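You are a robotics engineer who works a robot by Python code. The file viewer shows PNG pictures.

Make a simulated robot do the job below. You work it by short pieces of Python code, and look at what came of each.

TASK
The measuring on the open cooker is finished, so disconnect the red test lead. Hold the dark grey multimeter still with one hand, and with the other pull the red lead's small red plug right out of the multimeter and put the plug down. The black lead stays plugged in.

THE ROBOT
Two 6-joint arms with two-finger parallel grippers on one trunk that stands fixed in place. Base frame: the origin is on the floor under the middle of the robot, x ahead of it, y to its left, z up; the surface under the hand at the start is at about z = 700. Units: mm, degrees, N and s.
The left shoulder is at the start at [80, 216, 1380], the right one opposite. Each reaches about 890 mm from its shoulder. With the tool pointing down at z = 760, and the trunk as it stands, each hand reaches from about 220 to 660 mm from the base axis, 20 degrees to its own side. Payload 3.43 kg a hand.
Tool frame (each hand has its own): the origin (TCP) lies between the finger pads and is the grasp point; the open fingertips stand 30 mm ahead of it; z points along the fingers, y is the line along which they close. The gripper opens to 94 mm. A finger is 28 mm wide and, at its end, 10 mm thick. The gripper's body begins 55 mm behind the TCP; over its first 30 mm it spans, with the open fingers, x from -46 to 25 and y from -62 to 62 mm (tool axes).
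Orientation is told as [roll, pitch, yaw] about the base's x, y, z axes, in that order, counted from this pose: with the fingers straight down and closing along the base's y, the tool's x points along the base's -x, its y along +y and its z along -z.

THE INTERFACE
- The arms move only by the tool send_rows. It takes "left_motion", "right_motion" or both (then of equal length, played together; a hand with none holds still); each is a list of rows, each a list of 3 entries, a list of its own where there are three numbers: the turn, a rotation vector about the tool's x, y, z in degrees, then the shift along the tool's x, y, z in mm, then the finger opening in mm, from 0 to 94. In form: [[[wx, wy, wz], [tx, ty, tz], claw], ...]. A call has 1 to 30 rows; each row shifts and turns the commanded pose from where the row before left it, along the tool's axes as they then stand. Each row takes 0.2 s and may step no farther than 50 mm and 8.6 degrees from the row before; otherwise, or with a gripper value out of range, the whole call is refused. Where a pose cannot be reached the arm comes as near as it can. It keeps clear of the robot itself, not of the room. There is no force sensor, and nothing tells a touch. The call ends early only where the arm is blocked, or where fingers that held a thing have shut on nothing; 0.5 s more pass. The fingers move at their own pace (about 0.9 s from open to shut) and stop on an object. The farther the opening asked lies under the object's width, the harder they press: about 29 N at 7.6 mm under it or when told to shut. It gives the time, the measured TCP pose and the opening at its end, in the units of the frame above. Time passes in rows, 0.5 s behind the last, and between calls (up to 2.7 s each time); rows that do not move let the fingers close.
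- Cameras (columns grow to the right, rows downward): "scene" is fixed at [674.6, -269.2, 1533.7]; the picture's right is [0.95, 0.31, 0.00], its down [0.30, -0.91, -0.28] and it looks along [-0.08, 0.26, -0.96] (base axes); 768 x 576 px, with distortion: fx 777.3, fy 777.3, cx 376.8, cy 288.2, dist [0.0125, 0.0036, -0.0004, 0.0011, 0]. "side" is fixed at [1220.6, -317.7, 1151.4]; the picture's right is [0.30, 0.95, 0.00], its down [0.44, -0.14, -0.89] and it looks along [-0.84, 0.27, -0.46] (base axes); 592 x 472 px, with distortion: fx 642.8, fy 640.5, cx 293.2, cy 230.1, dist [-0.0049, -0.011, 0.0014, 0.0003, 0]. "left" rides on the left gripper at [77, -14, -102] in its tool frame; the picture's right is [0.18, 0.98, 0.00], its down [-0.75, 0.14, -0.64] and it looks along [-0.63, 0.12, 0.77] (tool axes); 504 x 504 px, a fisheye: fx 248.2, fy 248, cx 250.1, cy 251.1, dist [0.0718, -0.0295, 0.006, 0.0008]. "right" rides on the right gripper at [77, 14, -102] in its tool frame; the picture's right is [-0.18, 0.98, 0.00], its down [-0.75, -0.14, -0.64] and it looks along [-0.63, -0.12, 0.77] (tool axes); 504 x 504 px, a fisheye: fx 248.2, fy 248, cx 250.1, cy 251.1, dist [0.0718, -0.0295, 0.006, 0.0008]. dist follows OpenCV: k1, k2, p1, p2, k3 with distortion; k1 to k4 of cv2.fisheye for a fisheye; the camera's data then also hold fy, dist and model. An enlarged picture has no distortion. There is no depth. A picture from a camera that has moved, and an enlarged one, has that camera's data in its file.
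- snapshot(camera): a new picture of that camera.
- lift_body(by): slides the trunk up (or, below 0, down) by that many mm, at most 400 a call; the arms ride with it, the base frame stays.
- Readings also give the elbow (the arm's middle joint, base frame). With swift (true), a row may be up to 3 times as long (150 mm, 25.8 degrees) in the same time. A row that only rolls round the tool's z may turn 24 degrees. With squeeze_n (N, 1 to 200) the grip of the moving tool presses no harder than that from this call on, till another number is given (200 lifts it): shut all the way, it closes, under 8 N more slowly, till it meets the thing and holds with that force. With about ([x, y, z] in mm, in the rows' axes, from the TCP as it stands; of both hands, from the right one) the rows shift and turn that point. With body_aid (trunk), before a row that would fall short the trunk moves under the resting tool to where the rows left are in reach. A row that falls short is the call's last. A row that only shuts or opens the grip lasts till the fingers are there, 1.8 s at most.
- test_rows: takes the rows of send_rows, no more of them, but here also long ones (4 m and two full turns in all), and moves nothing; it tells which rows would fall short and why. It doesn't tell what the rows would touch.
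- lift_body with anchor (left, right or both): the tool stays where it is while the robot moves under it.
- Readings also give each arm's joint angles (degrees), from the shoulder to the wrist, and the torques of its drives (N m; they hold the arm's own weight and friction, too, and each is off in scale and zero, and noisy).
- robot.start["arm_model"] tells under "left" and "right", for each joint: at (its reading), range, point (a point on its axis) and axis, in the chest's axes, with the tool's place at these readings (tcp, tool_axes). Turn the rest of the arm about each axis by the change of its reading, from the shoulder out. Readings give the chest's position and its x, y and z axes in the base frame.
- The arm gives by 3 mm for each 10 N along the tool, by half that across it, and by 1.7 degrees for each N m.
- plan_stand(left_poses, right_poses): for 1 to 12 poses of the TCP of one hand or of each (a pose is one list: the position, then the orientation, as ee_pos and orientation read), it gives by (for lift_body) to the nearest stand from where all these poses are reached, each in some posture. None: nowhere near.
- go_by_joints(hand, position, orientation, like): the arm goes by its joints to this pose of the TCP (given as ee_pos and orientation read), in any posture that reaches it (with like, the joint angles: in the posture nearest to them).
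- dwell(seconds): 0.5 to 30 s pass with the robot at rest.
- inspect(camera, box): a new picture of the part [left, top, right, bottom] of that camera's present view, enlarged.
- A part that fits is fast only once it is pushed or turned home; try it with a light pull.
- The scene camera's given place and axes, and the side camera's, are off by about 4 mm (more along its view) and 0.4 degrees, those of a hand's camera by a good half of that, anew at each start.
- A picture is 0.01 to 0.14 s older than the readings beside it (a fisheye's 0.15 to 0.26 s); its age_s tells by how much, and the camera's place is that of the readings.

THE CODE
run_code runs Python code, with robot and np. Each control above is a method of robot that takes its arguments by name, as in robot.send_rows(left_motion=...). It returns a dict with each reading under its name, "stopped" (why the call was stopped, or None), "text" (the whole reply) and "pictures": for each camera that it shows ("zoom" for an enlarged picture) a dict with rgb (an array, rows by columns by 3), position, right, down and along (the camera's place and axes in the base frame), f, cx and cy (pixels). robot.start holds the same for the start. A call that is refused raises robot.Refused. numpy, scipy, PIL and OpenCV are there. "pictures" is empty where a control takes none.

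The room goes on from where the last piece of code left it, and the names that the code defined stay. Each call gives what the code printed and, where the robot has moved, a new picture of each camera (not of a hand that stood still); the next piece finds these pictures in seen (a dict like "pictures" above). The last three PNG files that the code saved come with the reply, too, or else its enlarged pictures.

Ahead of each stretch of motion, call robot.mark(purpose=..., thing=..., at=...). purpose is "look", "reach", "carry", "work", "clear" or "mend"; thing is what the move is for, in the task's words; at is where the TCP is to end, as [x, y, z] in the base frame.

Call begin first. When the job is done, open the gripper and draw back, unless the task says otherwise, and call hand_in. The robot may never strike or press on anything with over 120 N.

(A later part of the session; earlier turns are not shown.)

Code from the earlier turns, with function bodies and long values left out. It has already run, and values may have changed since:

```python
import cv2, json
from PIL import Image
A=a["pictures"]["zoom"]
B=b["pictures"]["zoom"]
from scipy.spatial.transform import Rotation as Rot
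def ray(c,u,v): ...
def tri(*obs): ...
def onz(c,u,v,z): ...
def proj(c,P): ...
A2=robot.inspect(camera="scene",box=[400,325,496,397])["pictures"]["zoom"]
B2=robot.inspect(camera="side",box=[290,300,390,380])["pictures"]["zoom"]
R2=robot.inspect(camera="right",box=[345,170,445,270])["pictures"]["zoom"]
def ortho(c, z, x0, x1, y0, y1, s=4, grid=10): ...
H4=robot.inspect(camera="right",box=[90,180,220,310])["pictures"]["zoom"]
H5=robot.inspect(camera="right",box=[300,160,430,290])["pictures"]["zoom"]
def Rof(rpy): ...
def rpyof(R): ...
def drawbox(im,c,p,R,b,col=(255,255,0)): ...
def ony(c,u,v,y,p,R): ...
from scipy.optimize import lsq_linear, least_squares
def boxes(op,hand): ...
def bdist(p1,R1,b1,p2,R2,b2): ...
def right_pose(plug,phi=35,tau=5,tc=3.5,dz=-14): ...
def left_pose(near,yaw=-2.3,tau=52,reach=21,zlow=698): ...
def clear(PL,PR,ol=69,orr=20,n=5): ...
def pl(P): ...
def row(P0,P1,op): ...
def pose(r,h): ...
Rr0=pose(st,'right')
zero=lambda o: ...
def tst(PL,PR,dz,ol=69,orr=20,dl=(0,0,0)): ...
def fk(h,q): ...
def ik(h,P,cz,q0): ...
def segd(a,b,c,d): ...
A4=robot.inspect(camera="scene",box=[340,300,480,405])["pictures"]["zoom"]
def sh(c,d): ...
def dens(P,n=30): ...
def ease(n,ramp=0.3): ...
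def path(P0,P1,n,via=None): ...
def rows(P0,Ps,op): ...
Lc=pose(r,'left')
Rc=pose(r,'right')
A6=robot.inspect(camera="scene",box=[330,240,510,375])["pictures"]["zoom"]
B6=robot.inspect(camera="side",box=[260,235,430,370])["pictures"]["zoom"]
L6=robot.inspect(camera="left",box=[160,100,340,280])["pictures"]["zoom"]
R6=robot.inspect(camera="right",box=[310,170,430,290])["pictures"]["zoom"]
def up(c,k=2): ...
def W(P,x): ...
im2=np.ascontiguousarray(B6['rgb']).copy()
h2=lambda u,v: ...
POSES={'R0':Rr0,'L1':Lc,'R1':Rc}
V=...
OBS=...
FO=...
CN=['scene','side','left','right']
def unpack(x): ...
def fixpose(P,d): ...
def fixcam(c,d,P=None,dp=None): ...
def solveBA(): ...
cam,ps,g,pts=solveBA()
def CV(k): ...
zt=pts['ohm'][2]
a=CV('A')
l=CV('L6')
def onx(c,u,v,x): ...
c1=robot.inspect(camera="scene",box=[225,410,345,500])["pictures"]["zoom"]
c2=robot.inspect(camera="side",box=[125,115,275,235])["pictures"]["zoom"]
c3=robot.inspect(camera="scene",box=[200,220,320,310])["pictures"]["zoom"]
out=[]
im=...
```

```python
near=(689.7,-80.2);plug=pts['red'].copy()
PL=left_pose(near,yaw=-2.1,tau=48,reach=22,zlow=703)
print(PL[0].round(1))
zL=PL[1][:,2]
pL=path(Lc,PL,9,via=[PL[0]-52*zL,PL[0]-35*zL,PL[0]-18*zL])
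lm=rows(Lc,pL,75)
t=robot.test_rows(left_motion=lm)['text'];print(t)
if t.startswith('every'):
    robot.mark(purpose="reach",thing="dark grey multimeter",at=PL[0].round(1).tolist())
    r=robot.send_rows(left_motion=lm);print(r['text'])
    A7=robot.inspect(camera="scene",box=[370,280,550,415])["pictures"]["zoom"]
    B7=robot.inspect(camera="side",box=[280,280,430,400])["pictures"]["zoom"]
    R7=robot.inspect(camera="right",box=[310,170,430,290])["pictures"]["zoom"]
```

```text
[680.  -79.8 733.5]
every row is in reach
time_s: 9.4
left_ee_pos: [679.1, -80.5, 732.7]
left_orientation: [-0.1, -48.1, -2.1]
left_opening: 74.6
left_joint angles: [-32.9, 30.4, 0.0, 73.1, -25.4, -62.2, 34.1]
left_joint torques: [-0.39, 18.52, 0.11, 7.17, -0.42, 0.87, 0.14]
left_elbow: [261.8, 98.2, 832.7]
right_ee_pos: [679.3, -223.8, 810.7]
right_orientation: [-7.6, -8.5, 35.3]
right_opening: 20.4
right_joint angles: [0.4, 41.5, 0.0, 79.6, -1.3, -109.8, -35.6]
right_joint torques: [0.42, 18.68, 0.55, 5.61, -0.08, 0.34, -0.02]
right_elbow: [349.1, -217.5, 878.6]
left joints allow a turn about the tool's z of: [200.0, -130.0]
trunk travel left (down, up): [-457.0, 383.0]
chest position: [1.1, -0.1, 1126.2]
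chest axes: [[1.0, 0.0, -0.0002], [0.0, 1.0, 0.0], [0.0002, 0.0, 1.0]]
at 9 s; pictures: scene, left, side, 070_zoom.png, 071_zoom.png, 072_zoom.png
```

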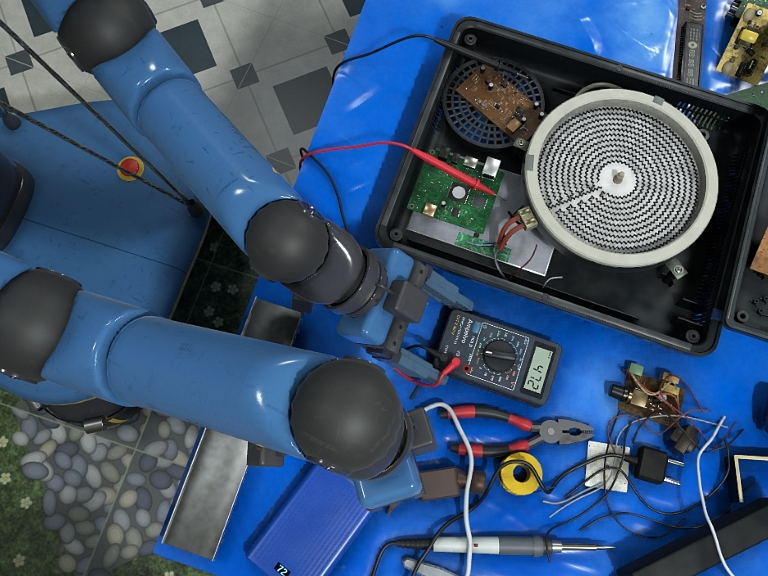

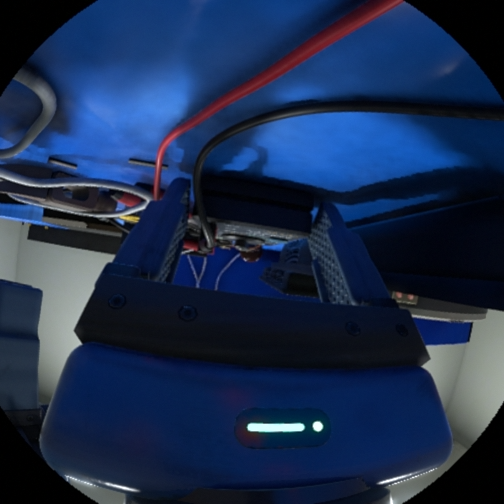

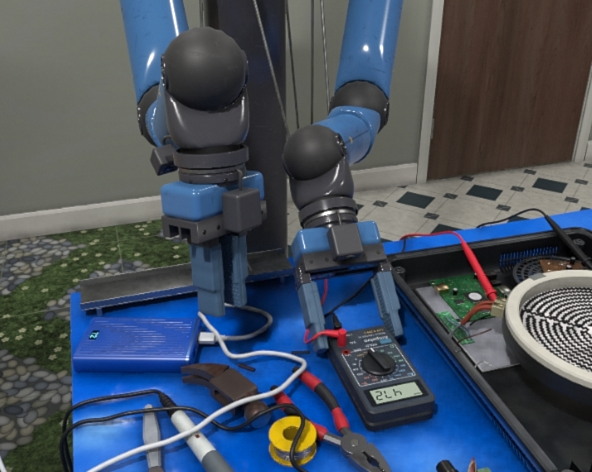

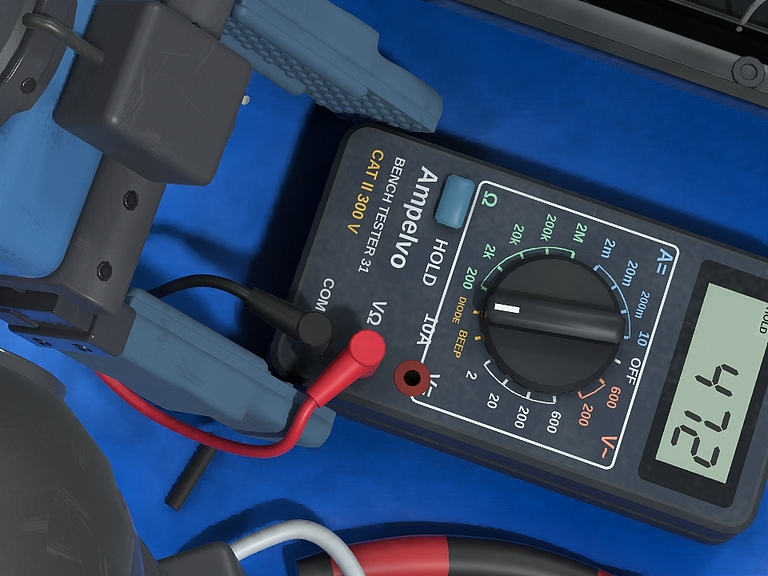

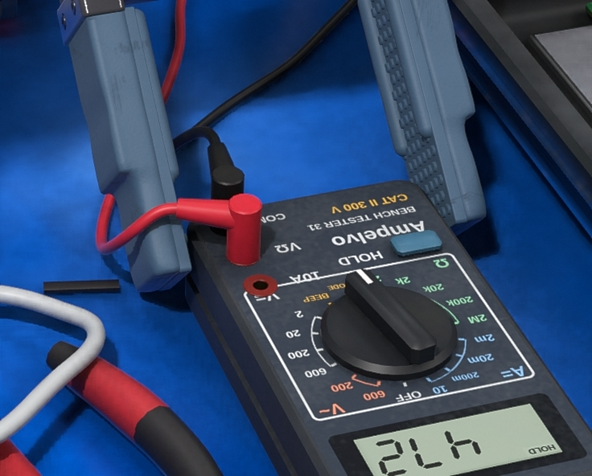

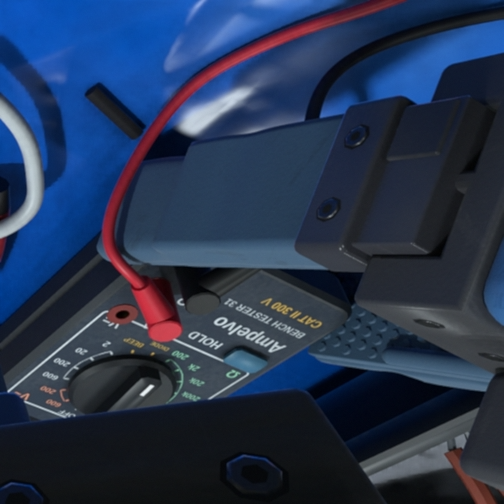

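```python
robot.mark(purpose="work",thing="dark grey multimeter (hold it still)",at=PL[0].round(1).tolist())
r=robot.send_rows(left_motion=[zero(0)]);print(r['text'])
Lh=pose(r,'left');Rc2=pose(r,'right')
A8=robot.inspect(camera="scene",box=[400,325,496,397])["pictures"]["zoom"]
B8=robot.inspect(camera="side",box=[290,300,390,380])["pictures"]["zoom"]
PR=right_pose(plug,tau=-2,tc=4,dz=-12)
Rh=(PR[0]+[0,0,22],PR[1])
pR=path(Rc2,Rh,10,via=[[715,-150,815],[Rh[0][0],Rh[0][1],805]])
for P in pR[3:]+[PR]:
    qr,er,pr_=ik('right',P,1126.2,r['right_joint angles']);ql,el,pl_=ik('left',Lh,1126.2,r['left_joint angles'])
    print(P[0].round(),qr.round(),round(er,1),round(segd(pl_[5],pl_[6],pr_[3],pr_[5])),[(float(a),b,c) for a,b,c in clear(Lh,P,69,20,3)])
print(robot.test_rows(right_motion=rows(Rc2,pR+[PR],20))['text'])
```

```text
time_s: 10.6
left_ee_pos: [679.4, -80.7, 732.7]
left_orientation: [-0.1, -48.0, -2.1]
left_opening: 69.5
left_joint angles: [-32.9, 30.4, 0.0, 73.0, -25.3, -62.0, 34.1]
left_joint torques: [0.15, 17.63, 0.15, 6.55, -0.24, 0.78, 0.12]
left_elbow: [261.8, 98.2, 832.7]
right_ee_pos: [679.3, -223.8, 810.7]
right_orientation: [-7.6, -8.5, 35.3]
right_opening: 20.4
right_joint angles: [0.4, 41.5, 0.0, 79.6, -1.3, -109.8, -35.6]
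right_joint torques: [0.33, 18.43, 0.46, 5.58, -0.06, 0.34, -0.02]
right_elbow: [349.1, -217.5, 878.6]
left joints allow a turn about the tool's z of: [200.0, -130.0]
trunk travel left (down, up): [-457.0, 383.0]
chest position: [1.1, -0.1, 1126.2]
chest axes: [[1.0, 0.0, -0.0002], [0.0, 1.0, 0.0], [0.0002, 0.0, 1.0]]
[ 708. -152.  810.] [  -6.   50.    0.   63.   -2. -107.  -29.] 0.0 131 [(29.4, 'fin-1', 'tip+1'), (33.3, 'rail', 'fin+1'), (36.3, 'rail', 'tip+1')]
[ 713. -134.  807.] [  -8.   53.    0.   57.   -2. -105.  -27.] 0.0 126 [(26.5, 'fin-1', 'tip+1'), (33.2, 'box', 'fin+1'), (34.5, 'box', 'rail')]
[ 716. -119.  802.] [  -9.   55.    0.   52.   -2. -104.  -26.] 0.0 125 [(25.6, 'fin-1', 'tip+1'), (27.6, 'box', 'fin+1'), (31.8, 'tip-1', 'tip+1')]
[ 718. -108.  797.] [ -10.   58.    0.   46.   -1. -102.  -25.] 0.0 125 [(26.9, 'fin-1', 'tip+1'), (28.1, 'box', 'fin+1'), (29.6, 'tip-1', 'tip+1')]
[ 719. -101.  790.] [ -11.   60.    0.   41.   -1. -100.  -25.] 0.0 127 [(26.1, 'fin-1', 'tip+1'), (27.2, 'tip-1', 'tip+1'), (29.1, 'box', 'fin+1')]
[719. -99. 785.] [-11.  61.   0.  36.  -1. -99. -24.] 0.0 130 [(24.2, 'fin-1', 'tip+1'), (24.7, 'tip-1', 'tip+1'), (26.1, 'tip-1', 'tip-1')]
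[719. -99. 783.] [-11.  62.   0.  35.  -1. -98. -24.] 0.0 131 [(23.1, 'fin-1', 'tip+1'), (23.5, 'tip-1', 'tip+1'), (24.4, 'tip-1', 'tip-1')]
[719. -99. 761.] [-11.  62.   0.  30.  -1. -94. -24.] 0.0 124 [(8.1, 'tip-1', 'tip-1'), (10.9, 'box', 'rail'), (16.9, 'tip-1', 'tip+1')]
every row is in reach
at 11 s; pictures: scene, left, side, 075_zoom.png, 076_zoom.png
```

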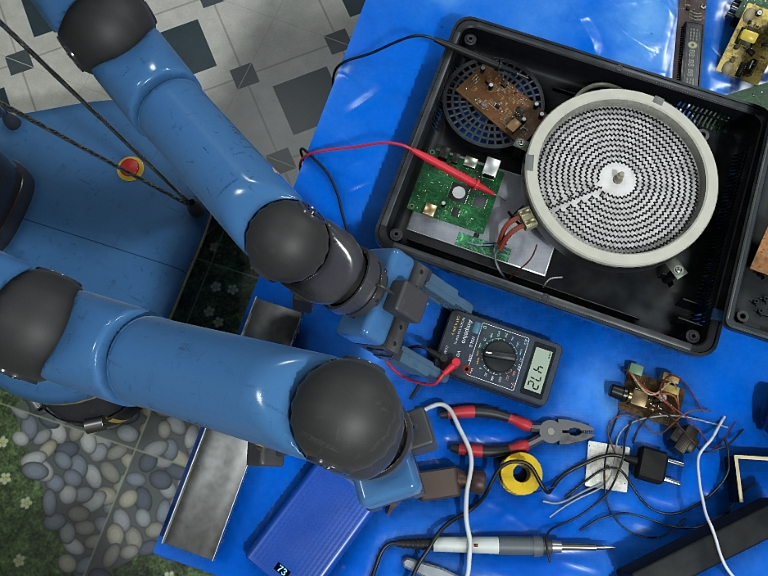

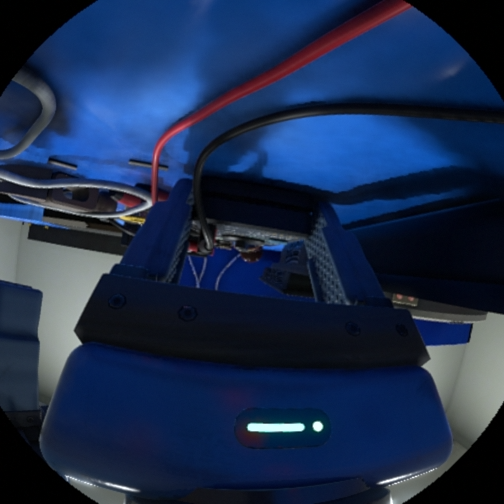

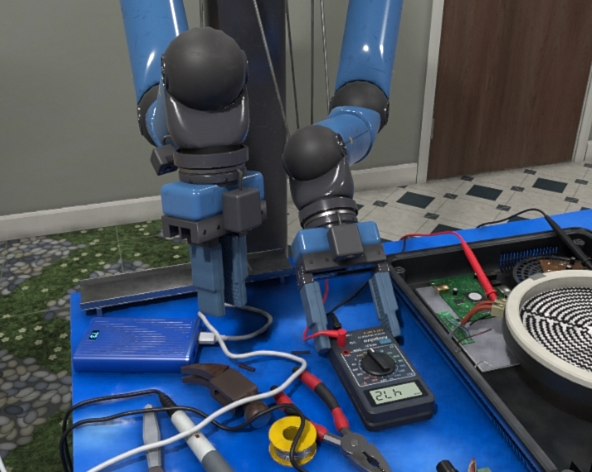

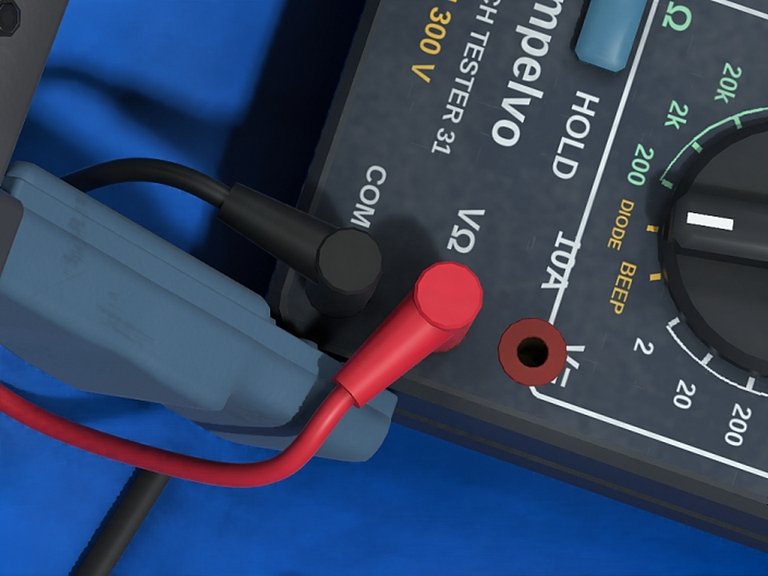

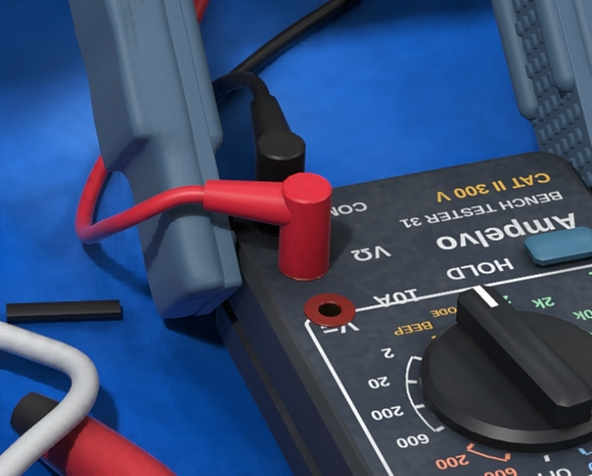

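```python
FS=lambda c:fixcam(c,cam['scene']);FB=lambda c:fixcam(c,cam['side'])
plug=tri((FS(A8),448,296),(FB(B8),307,187))[0];blk=tri((FS(A8),349,260),(FB(B8),282,145))[0]
print(plug,blk,tri((FS(A2),445,285),(FB(B2),311,183)))
PR=right_pose(plug,tau=-2,tc=4,dz=-12)
Rh=(PR[0]+[0,0,19],PR[1])
pR=path(Rc2,Rh,10,via=[[715,-150,815],[Rh[0][0],Rh[0][1],803]])
robot.mark(purpose="reach",thing="red lead's small red plug",at=PR[0].round(1).tolist())
r=robot.send_rows(right_motion=rows(Rc2,pR,20));print(r['text']);print(pl(Rh))
Rm=pose(r,'right')
B9=robot.inspect(camera="side",box=[290,285,390,365])["pictures"]["zoom"]
R9=robot.inspect(camera="right",box=[205,140,305,240])["pictures"]["zoom"]
L9=robot.inspect(camera="left",box=[165,200,265,300])["pictures"]["zoom"]
```

```text
[ 711.2 -106.2  743.2] [ 697.6 -105.6  742.8] (array([ 710.4, -105. ,  743.2]), [0.1, 0.1])
time_s: 12.9
left_ee_pos: [679.4, -80.7, 732.7]
left_orientation: [-0.1, -48.0, -2.1]
left_opening: 69.5
left_joint angles: [-32.9, 30.4, 0.0, 73.0, -25.3, -62.0, 34.1]
left_joint torques: [0.23, 17.06, -0.15, 6.57, -0.16, 0.55, 0.06]
left_elbow: [261.8, 98.2, 832.7]
right_ee_pos: [718.5, -101.2, 780.8]
right_orientation: [0.4, 2.0, 34.9]
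right_opening: 20.4
right_joint angles: [-10.4, 61.5, 0.0, 34.9, -0.5, -98.3, -24.6]
right_joint torques: [0.53, 21.35, 0.46, 6.06, 0.02, -0.04, -0.07]
right_elbow: [412.5, -157.3, 983.1]
right joints allow a turn about the tool's z of: [190.0, -140.0]
trunk travel left (down, up): [-457.0, 383.0]
chest position: [1.1, -0.1, 1126.2]
chest axes: [[1.0, 0.0, -0.0002], [0.0, 1.0, 0.0], [0.0002, 0.0, 1.0]]
[720.2421741908485, -99.8686014697627, 779.6931318567379, -3.1805546814635168e-15, 2.0000000000000027, 34.999999999999986]
at 13 s; pictures: scene, right, side, 080_zoom.png, 081_zoom.png, 082_zoom.png
```

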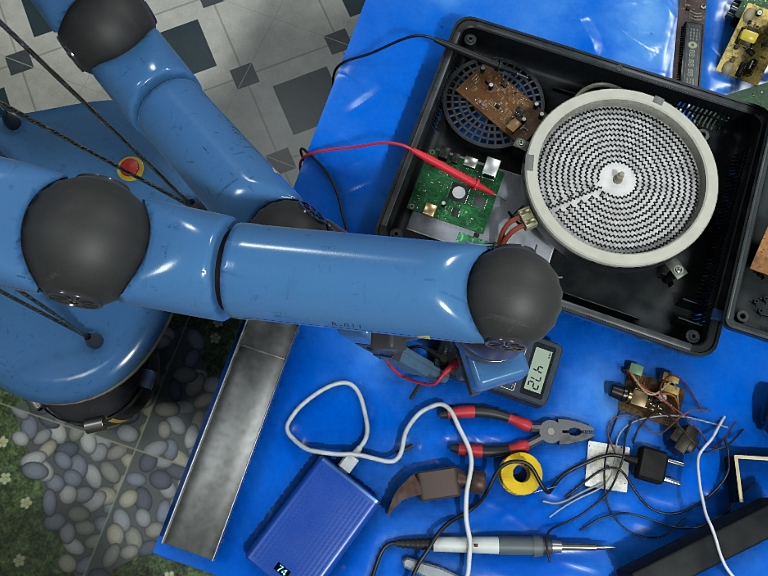

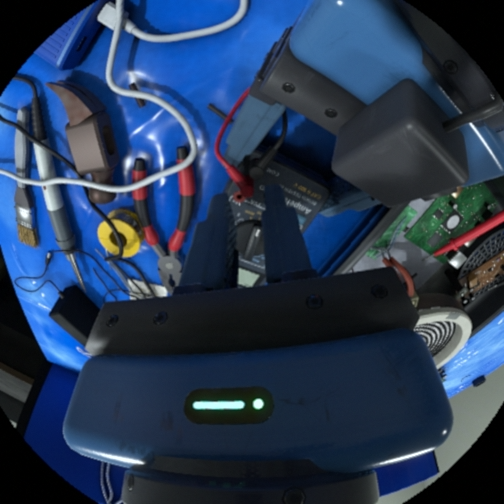

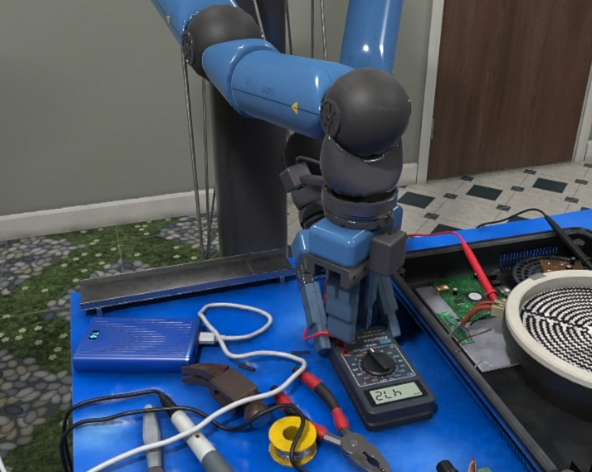

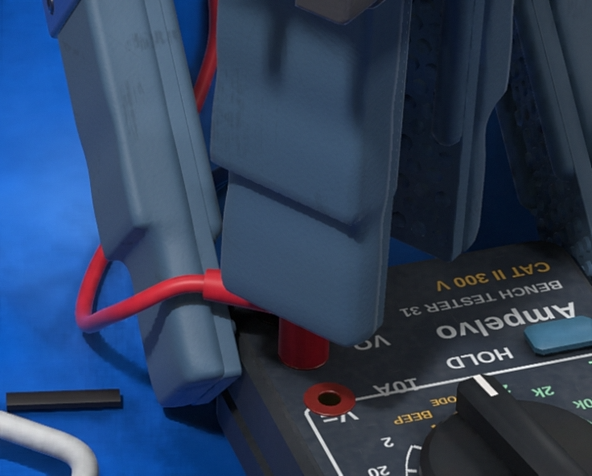

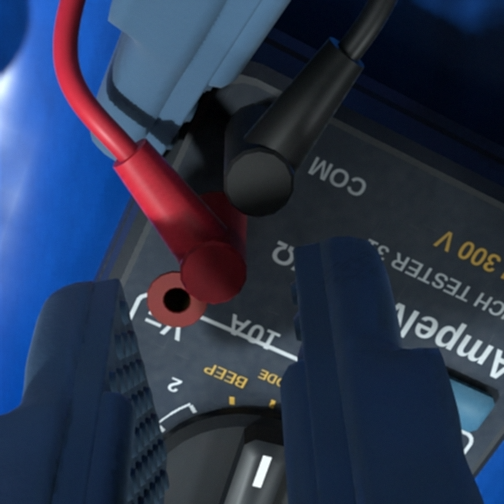

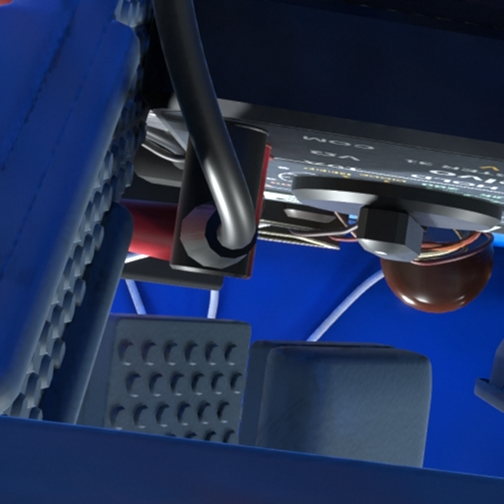

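```python
r9=fixcam(R9,cam['right'],Rm);l9=fixcam(L9,cam['left'],Lh);b9=FB(B9)
def T(P,w): return (P[1].T@(np.array(w)-P[0])).round(1)
print('pred red',proj(r9,plug),'seen 213,272; black',proj(r9,blk),'seen 259,182')
for s,uv in ((-1,(118,280)),(1,(296,246))):
    print('corner pred',proj(r9,W(Rm,(g[0],s*(10.2+g[1]),g[2]))),uv)
print('-y corner tri',T(Rm,tri((r9,118,280),(l9,115,315))[0]),tri((r9,118,280),(l9,115,315)))
print('red tri',tri((r9,213,272),(l9,217,273)),'black',tri((r9,259,182),(l9,210,268)))
print('tool: red',T(Rm,plug),T(Rm,onz(r9,213,272,743.1)),'black',T(Rm,blk),T(Rm,onz(r9,259,182,743.1)))
ims=[]
for c,cc in((R9,r9),(L9,l9)):
    im=np.ascontiguousarray(c['rgb']).copy()
    for k in('tip+1','tip-1'): drawbox(im,cc,*Rm,boxes(20.4,'right')[k])
    ims.append(im)
im=np.ascontiguousarray(B9['rgb']).copy()
for k in('tip+1','tip-1'): drawbox(im,b9,*Rm,boxes(20.4,'right')[k])
Image.fromarray(np.hstack(ims+[np.pad(im,((0,28),(0,0),(0,0)))])).save('m1.png')
```

```text
pred red [[210.70277831 261.85125723]] seen 213,272; black [[259.56960901 168.10140957]] seen 259,182
corner pred [[112.043302   261.59299823]] (118, 280)
corner pred [[293.63694428 229.79326987]] (296, 246)
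-y corner tri [ 11.  -11.4  30.3] (array([ 715. , -117.3,  750.8]), [0.3, 0.3])
red tri (array([ 712.3, -105.3,  743.5]), [0.1, 0.1]) black (array([ 699.1, -104.9,  743.1]), [0.0, 0.0])
tool: red [ 7.5 -0.2 37.9] [ 6.  -0.1 37.9] black [18.3  8.1 38.7] [16.8  7.7 38.4]
at 13 s; pictures: m1.png
```

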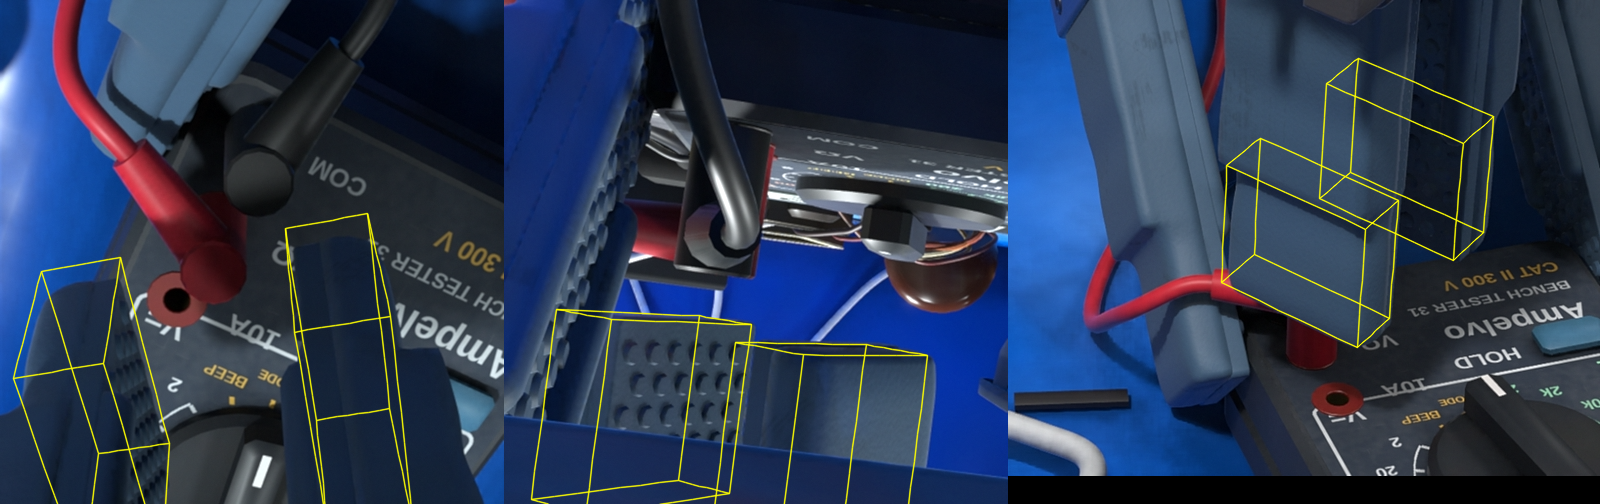

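```python
print(T(Rm,R9['position']),T(Rc,R6['position']),T(Rc2,R7['position']))
tdir=np.array([-np.cos(np.radians(35)),-np.sin(np.radians(35)),0])
Rg=(Rm[0]+[0,0,-21]-0.7*tdir,Rm[1])
rm=rows(Rm,path(Rm,Rg,5),20)
t=robot.test_rows(right_motion=rm)['text'];print(t,[(float(a),b,c) for a,b,c in clear(Lh,Rg,69,20,3)])
if t.startswith('every'):
    robot.mark(purpose="reach",thing="red lead's small red plug",at=Rg[0].round(1).tolist())
    r=robot.send_rows(right_motion=rm);print(r['text'])
    B10=robot.inspect(camera="side",box=[290,285,390,365])["pictures"]["zoom"]
    R10=robot.inspect(camera="right",box=[205,140,305,240])["pictures"]["zoom"]
    A10=robot.inspect(camera="scene",box=[400,325,496,397])["pictures"]["zoom"]
```

```text
[  74.6   14.4 -100.6] [  77.8   14.7 -101. ] [  76.9   14.1 -102.2]
every row is in reach [(7.1, 'tip-1', 'tip-1'), (10.6, 'box', 'rail'), (15.0, 'tip-1', 'tip+1')]
time_s: 14.3
left_ee_pos: [679.4, -80.7, 732.7]
left_orientation: [-0.1, -48.0, -2.1]
left_opening: 69.5
left_joint angles: [-32.9, 30.4, 0.0, 73.0, -25.3, -62.0, 34.1]
left_joint torques: [0.28, 16.83, 0.01, 6.87, -0.25, 0.72, 0.1]
left_elbow: [261.8, 98.2, 832.7]
right_ee_pos: [720.3, -100.2, 759.1]
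right_orientation: [0.4, 2.0, 34.9]
right_opening: 20.4
right_joint angles: [-10.4, 62.6, 0.0, 29.1, -0.5, -93.5, -24.5]
right_joint torques: [0.46, 22.23, 0.38, 5.89, -0.07, 0.05, -0.04]
right_elbow: [413.1, -152.3, 991.3]
right joints allow a turn about the tool's z of: [190.0, -140.0]
trunk travel left (down, up): [-457.0, 383.0]
chest position: [1.1, -0.1, 1126.2]
chest axes: [[1.0, 0.0, -0.0001], [0.0, 1.0, 0.0], [0.0001, 0.0, 1.0]]
at 14 s; pictures: scene, right, side, 086_zoom.png, 087_zoom.png, 088_zoom.png
```

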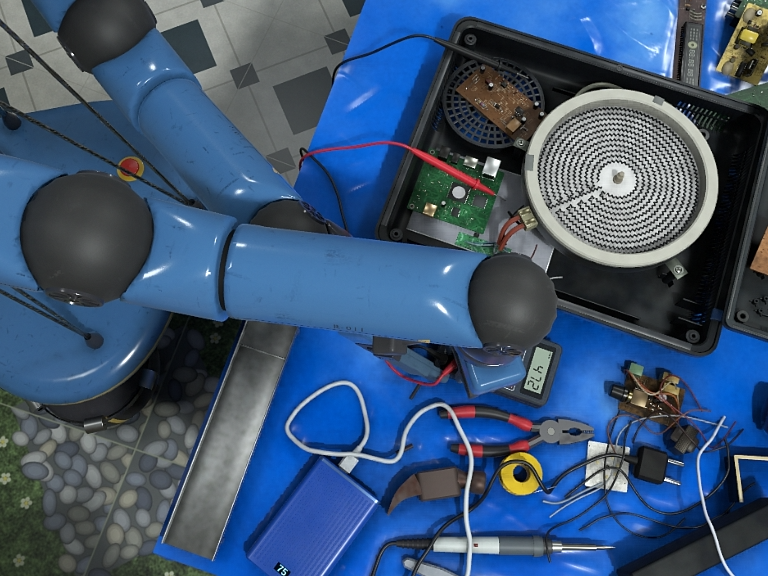

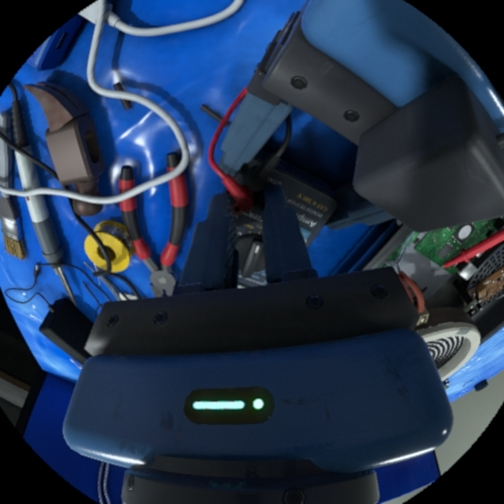

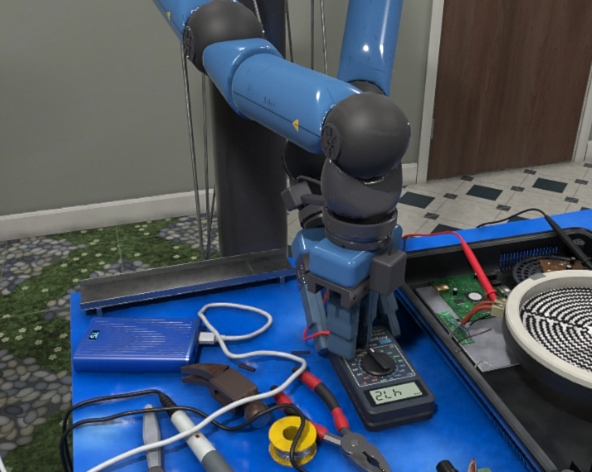

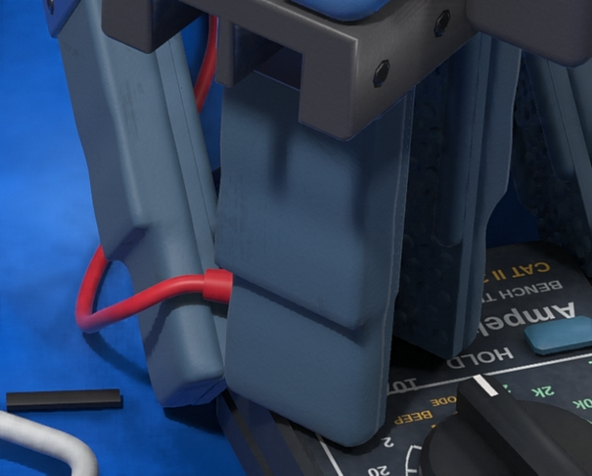

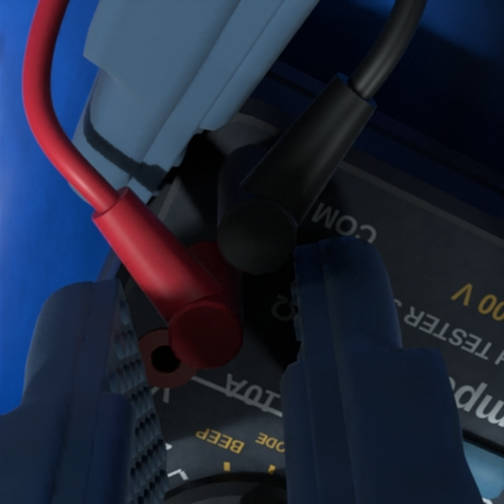

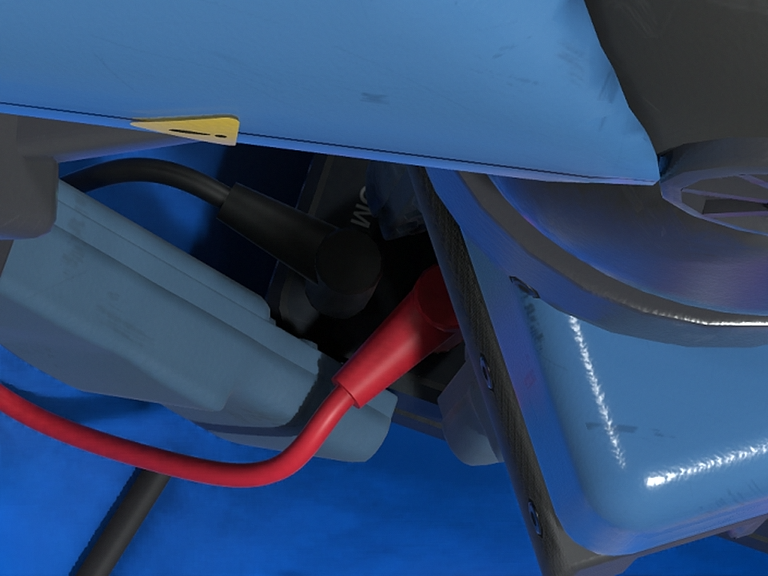

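```python
Mnom=np.array([[-0.184,0.983,0],[-0.754,-0.141,-0.641],[-0.630,-0.118,0.767]])
def toolcam(c,d=(0,0,0)):
    c=dict(c);c['position']=np.array([77,14,-102.])+d;c['right'],c['down'],c['along']=Mnom;return c
fo=[(H4,(333,119),93.9,1,-1),(H4,(385,232),93.9,-1,-1),(H5,(86,121),93.9,1,1),(H5,(84,245),93.9,-1,1),(R10,(118,280),20.4,1,-1),(R10,(296,246),20.4,1,1)]
s=least_squares(lambda x:np.concatenate([proj(toolcam(c,x[:3]),(sx*x[3],sy*(op/2+x[4]),30))[0]-uv for c,uv,op,sx,sy in fo]+[x[:3]/2.5]),[0,0,0,13.6,1])
print(s.x.round(2),s.fun.round(1));dR=s.x[:3]
Rm2=pose(r,'right')
for z in (15.5,16.5,17.5):
    print(z,'red',onz(toolcam(R10,dR),205,335,z),'black',onz(toolcam(R10,dR),258,237,z+.4))
print('prev',onz(toolcam(R9,dR),213,272,37.7),onz(toolcam(R9,dR),259,182,38.1))
print('by world',T(Rm2,plug),T(Rm2,blk))
L10=robot.inspect(camera="left",box=[165,200,265,300])["pictures"]["zoom"]
gam=lambda c:(255*(c['rgb']/255.)**0.55).astype(np.uint8)
Image.fromarray(np.hstack([gam(R10),gam(L10)])).save('m1.png');Image.fromarray(gam(A10)).save('m2.png')
```

```text
[-0.45  0.47 -1.74 13.7   1.12] [ 0.5 -1.8  0.5  1.1  0.8  0.1  0.3 -1.2 -0.9 -0.9 -0.4  2.1 -0.2  0.2
 -0.7]
15.5 red [11.8 -0.2 15.5] black [22.4  7.8 15.9]
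16.5 red [11.3 -0.4 16.5] black [21.9  7.7 16.9]
17.5 red [10.7 -0.5 17.5] black [21.5  7.7 17.9]
prev [ 8.7 -0.1 37.7] [19.5  7.9 38.1]
by world [10.3  0.2 16.3] [21.1  8.4 17.1]
at 14 s; pictures: m1.png, m2.png
```

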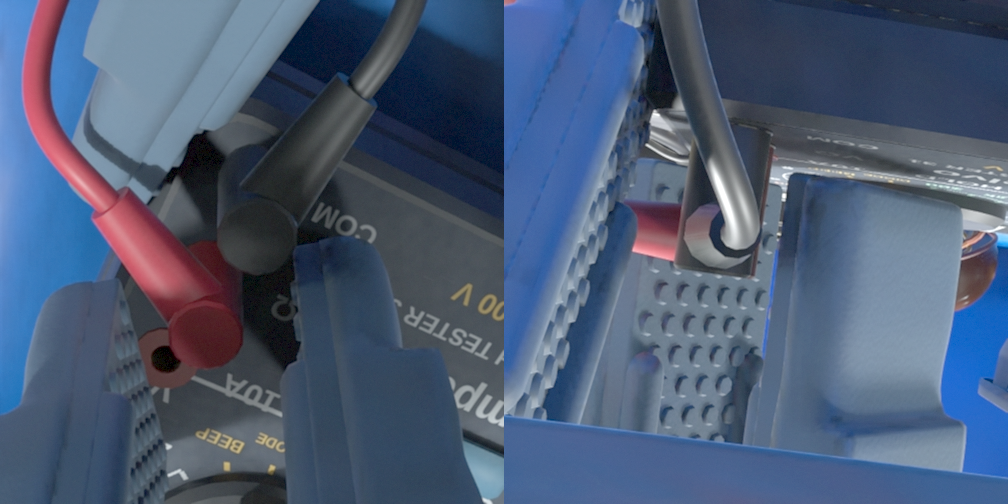

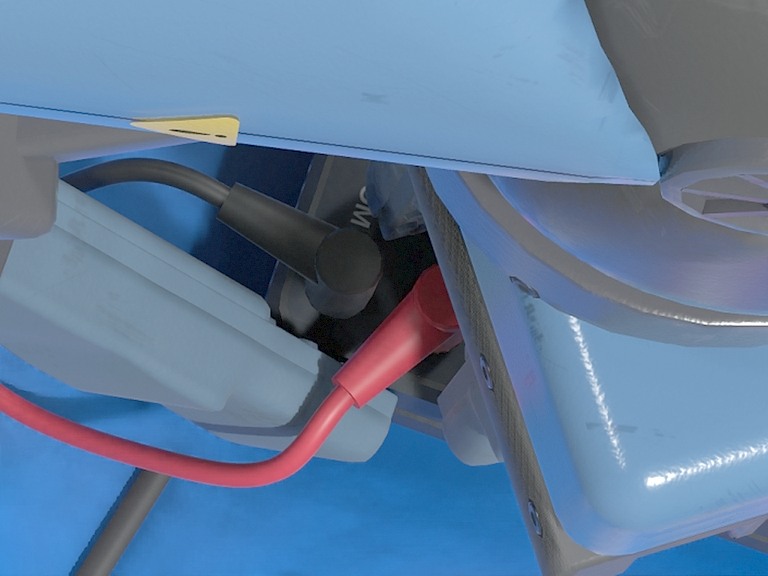

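```python
robot.mark(purpose="reach",thing="red lead's small red plug",at=W(Rm2,(1.5,-.4,0)).round(1).tolist())
r=robot.send_rows(right_motion=[[[0,0,0],[1.5,-0.4,0],20],zero(0)]);print(r['text'])
R11=robot.inspect(camera="right",box=[205,140,305,240])["pictures"]["zoom"]
L11=robot.inspect(camera="left",box=[165,200,265,300])["pictures"]["zoom"]
A11=robot.inspect(camera="scene",box=[400,325,496,397])["pictures"]["zoom"]
Image.fromarray(np.hstack([gam(R11),gam(L11)])).save('m1.png');Image.fromarray(gam(A11)).save('m2.png')
```

```text
time_s: 15.2
left_ee_pos: [679.3, -80.5, 732.7]
left_orientation: [-0.2, -48.0, -2.3]
left_opening: 69.5
left_joint angles: [-32.8, 30.4, 0.0, 73.2, -25.1, -62.0, 33.9]
left_joint torques: [-0.21, 17.18, 0.22, 7.07, -0.24, 0.87, 0.16]
left_elbow: [261.8, 98.2, 832.7]
right_ee_pos: [720.1, -102.4, 758.9]
right_orientation: [0.3, 1.8, 35.6]
right_opening: 9.6
right_joint angles: [-10.3, 61.7, 0.0, 30.9, -0.5, -94.4, -25.4]
right_joint torques: [-0.31, 22.24, 0.56, 5.42, 0.15, 0.02, 0.09]
right_elbow: [410.7, -155.5, 983.4]
right joints allow a turn about the tool's z of: [190.0, -140.0]
trunk travel left (down, up): [-457.0, 383.0]
chest position: [1.1, -0.1, 1126.2]
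chest axes: [[1.0, 0.0, -0.0002], [0.0, 1.0, 0.0], [0.0002, 0.0, 1.0]]
at 15 s; pictures: scene, right, side, m1.png, m2.png
```

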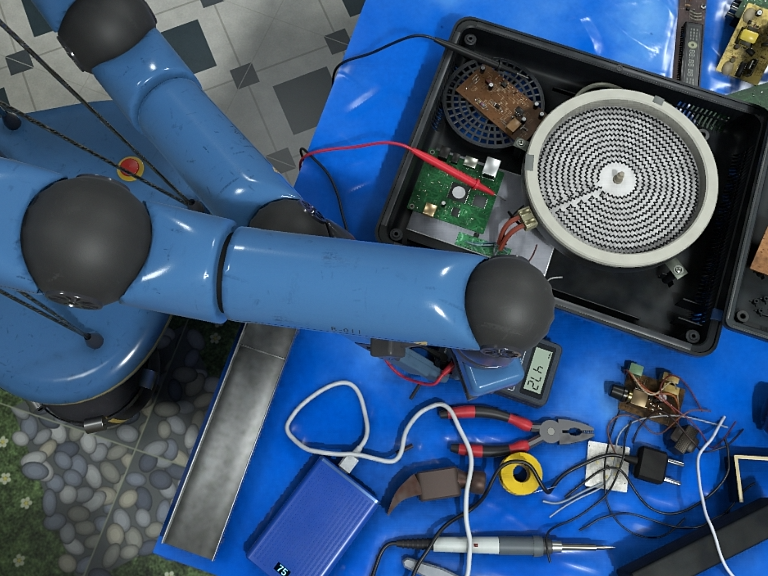

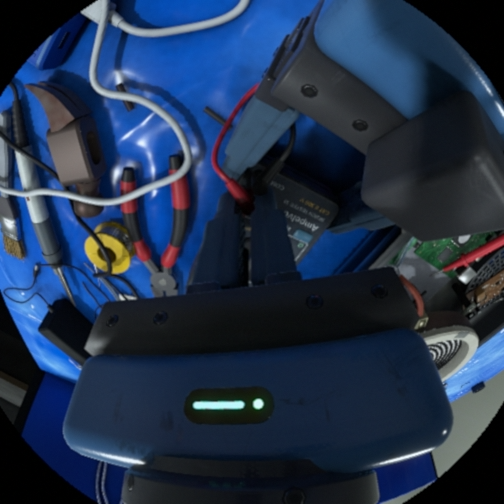

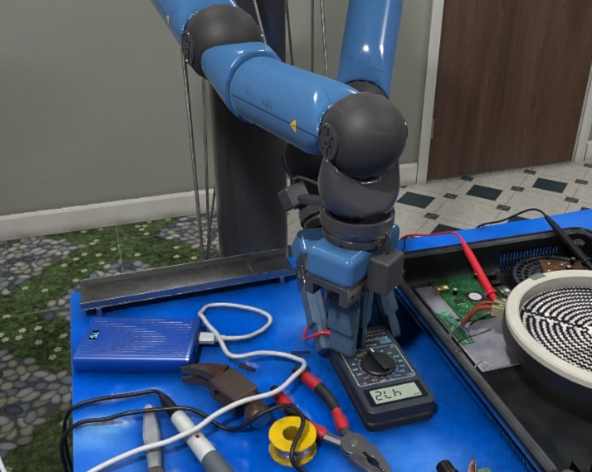

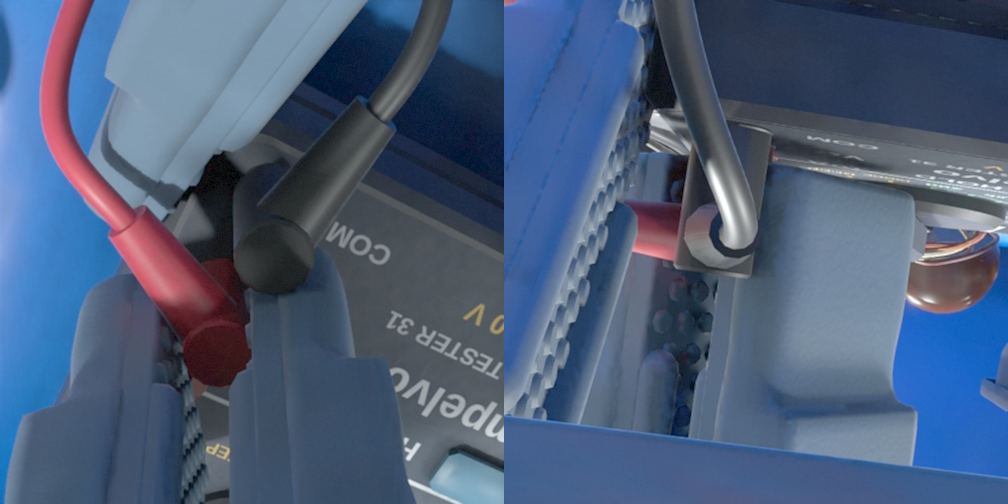

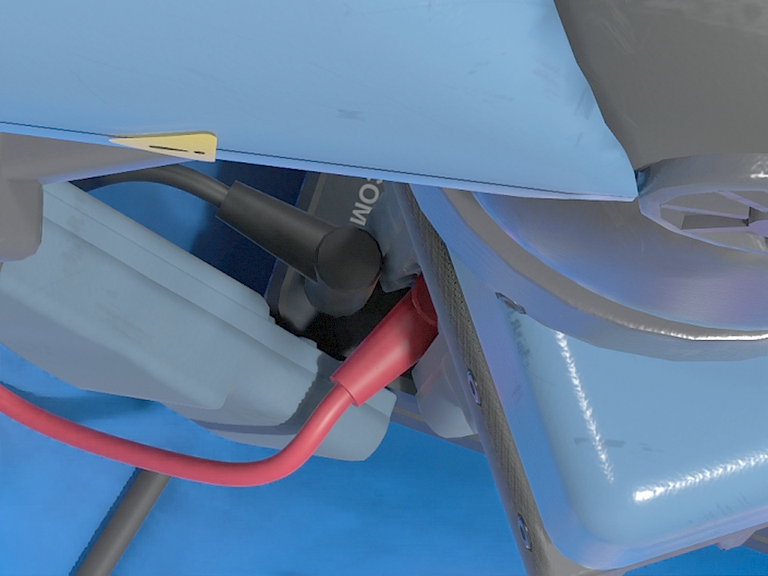

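```python
Rk=(pose(r,'right')[0],Rm2[1])
robot.mark(purpose="work",thing="red lead's small red plug (pull it out)",at=(Rk[0]+[0,0,42]).round(1).tolist())
P1=(Rk[0]+[0,0,16]-0.4*tdir,Rk[1])
r=robot.send_rows(right_motion=rows(Rk,path(Rk,P1,6),0));print(r['text'])
R12=robot.inspect(camera="right",box=[205,140,305,240])["pictures"]["zoom"]
L12=robot.inspect(camera="left",box=[165,200,265,300])["pictures"]["zoom"]
B12=robot.inspect(camera="side",box=[290,285,390,365])["pictures"]["zoom"]
Image.fromarray(np.hstack([gam(R12),gam(L12)])).save('m1.png');Image.fromarray(gam(B12)).save('m2.png')
```

```text
time_s: 16.7
left_ee_pos: [679.5, -80.7, 732.7]
left_orientation: [-0.3, -48.0, -2.1]
left_opening: 69.5
left_joint angles: [-32.9, 30.5, 0.0, 73.0, -25.3, -62.0, 34.2]
left_joint torques: [0.05, 16.92, 0.0, 6.77, -0.1, 0.64, 0.02]
left_elbow: [261.8, 98.2, 832.7]
right_ee_pos: [720.1, -100.4, 775.5]
right_orientation: [0.2, 1.9, 35.3]
right_opening: 9.7
right_joint angles: [-10.4, 61.8, 0.0, 33.7, -0.6, -97.3, -24.8]
right_joint torques: [0.41, 22.49, 0.53, 5.5, -0.1, 0.06, -0.05]
right_elbow: [410.0, -154.4, 988.8]
right joints allow a turn about the tool's z of: [190.0, -140.0]
trunk travel left (down, up): [-457.0, 383.0]
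chest position: [1.1, -0.1, 1126.2]
chest axes: [[1.0, 0.0, -0.0002], [0.0, 1.0, 0.0], [0.0002, 0.0, 1.0]]
at 17 s; pictures: scene, right, side, m1.png, m2.png
```

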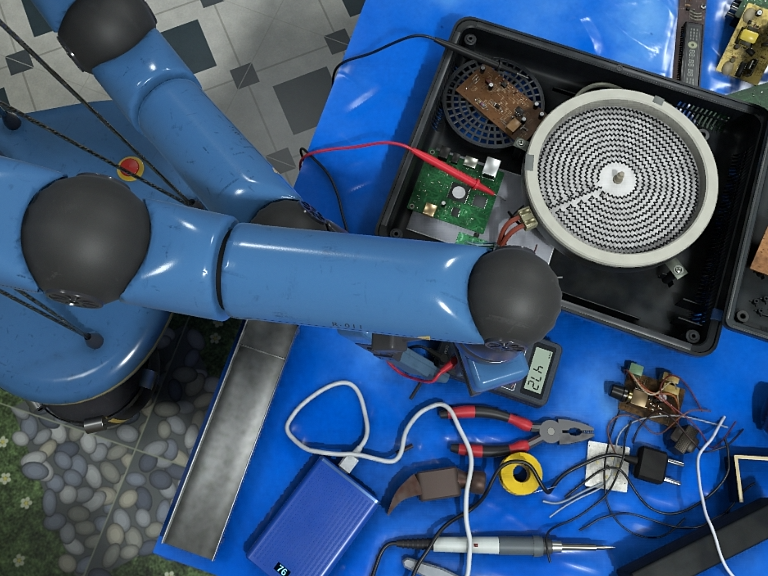

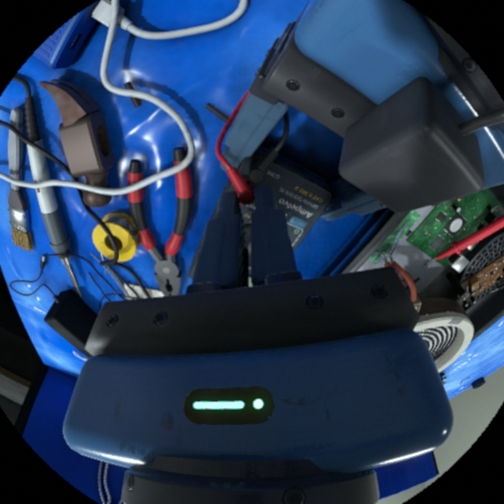

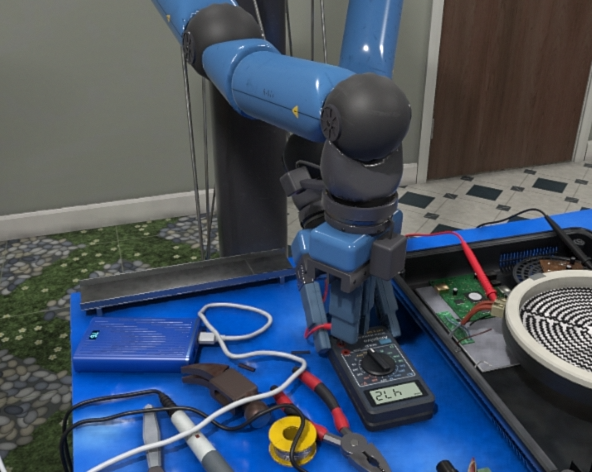

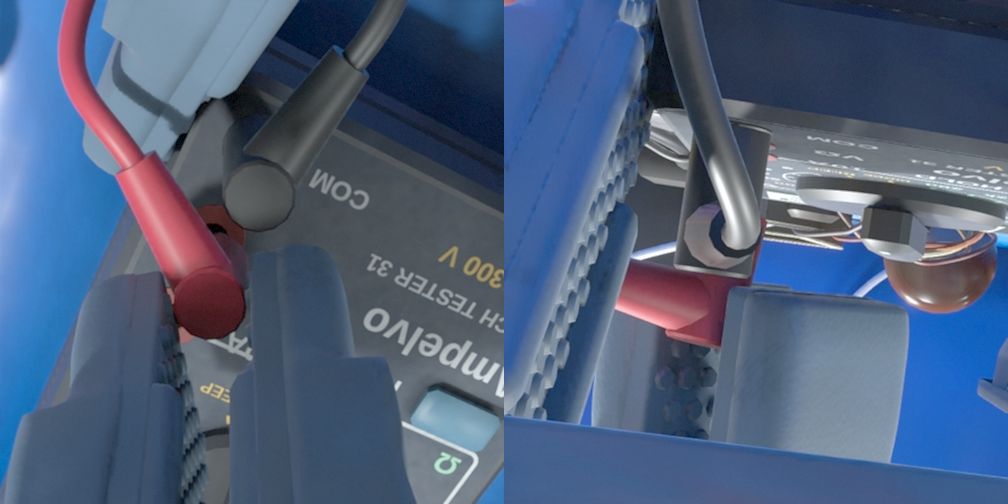

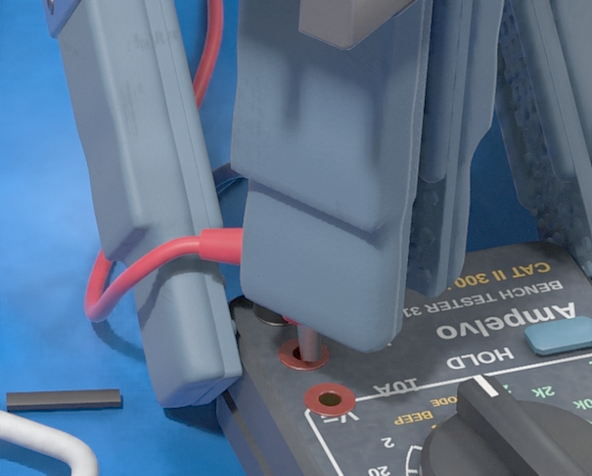

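```python
Rm3=pose(r,'right');Lh=pose(r,'left')
def worldcam(c,P):
    c=toolcam(c,dR);c['position']=W(P,c['position'])
    for k in('right','down','along'): c[k]=P[1]@c[k]
    return c
l12=fixcam(L12,cam['left'],Lh);r12=worldcam(R12,Rm3);b12=FB(B12)
top=tri((r12,208,301),(l12,197,338));print('top',top,T(Rm3,top[0]))
sl=tri((r12,139,167),(b12,201,244));print('sleeve',sl,T(Rm3,sl[0]))
print('pin end',onx(b12,311,360,711.2),onx(b12,311,360,714),'hole',onz(b12,304,354,726.4))
A12=robot.inspect(camera="scene",box=[400,325,496,397])["pictures"]["zoom"]
B13=robot.inspect(camera="side",box=[320,325,370,365])["pictures"]["zoom"]
Image.fromarray(gam(A12)).save('m1.png');Image.fromarray(gam(B13)).save('m2.png')
```

```text
top (array([ 710.8, -106.3,  750.2]), [0.9, 0.9]) [10.2  0.5 25.7]
sleeve (array([ 700.1, -121.4,  746.1]), [0.5, 0.5]) [27.5 -5.7 30.3]
pin end [ 711.2 -104.7  724.4] [ 714.  -105.9  726.8] hole [ 711.6 -106.3  726.4]
at 17 s; pictures: m1.png, m2.png
```

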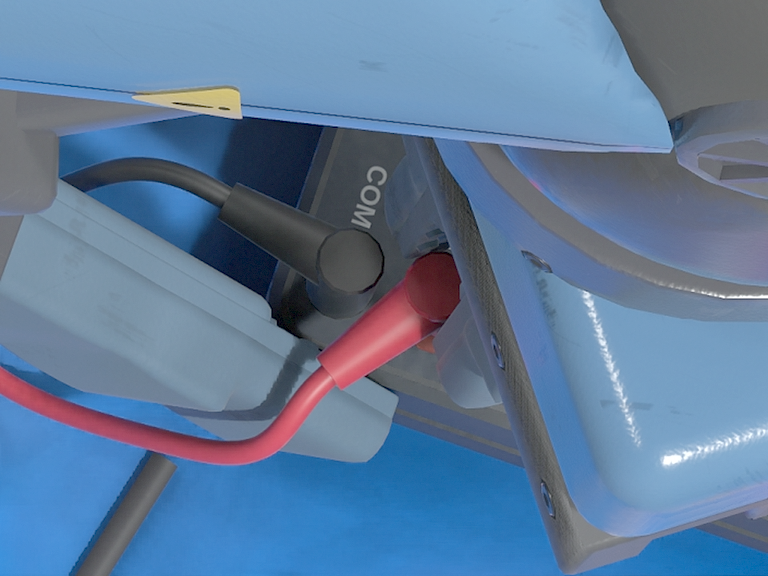

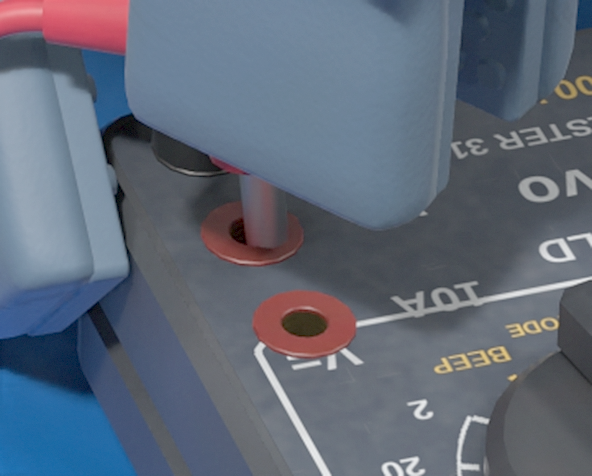

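```python
a12=FS(A12)
print('sleeve now',tri((a12,330,371),(b12,201,244)),'before',tri((FS(A8),346,393),(FB(B8),205,195)))
print('sleeve now 3',tri((a12,330,371),(b12,201,244),(r12,139,167)))
print('top',tri((a12,437,286),(l12,197,338)),tri((a12,437,286),(r12,208,301)))
print(T(Rm3,R12['position']))
L13=robot.inspect(camera="left",box=[180,220,240,280])["pictures"]["zoom"]
R13=robot.inspect(camera="right",box=[220,160,280,220])["pictures"]["zoom"]
u2=lambda im:cv2.resize(im,None,fx=2,fy=2,interpolation=cv2.INTER_CUBIC)
Image.fromarray(u2(gam(L13))).save('m1.png');Image.fromarray(u2(gam(R13))).save('m2.png')
```

```text
sleeve now (array([ 699.3, -121.2,  745.5]), [0.3, 0.3]) before (array([ 702.4, -121.8,  738.9]), [0.1, 0.1])
sleeve now 3 (array([ 699.8, -121.2,  746. ]), [0.5, 0.6, 0.6])
top (array([ 709.2, -106.1,  750.1]), [0.8, 0.8]) (array([ 708.9, -107.9,  754.1]), [0.1, 0.1])
[  76.7   14.2 -102.2]
at 17 s; pictures: m1.png, m2.png
```

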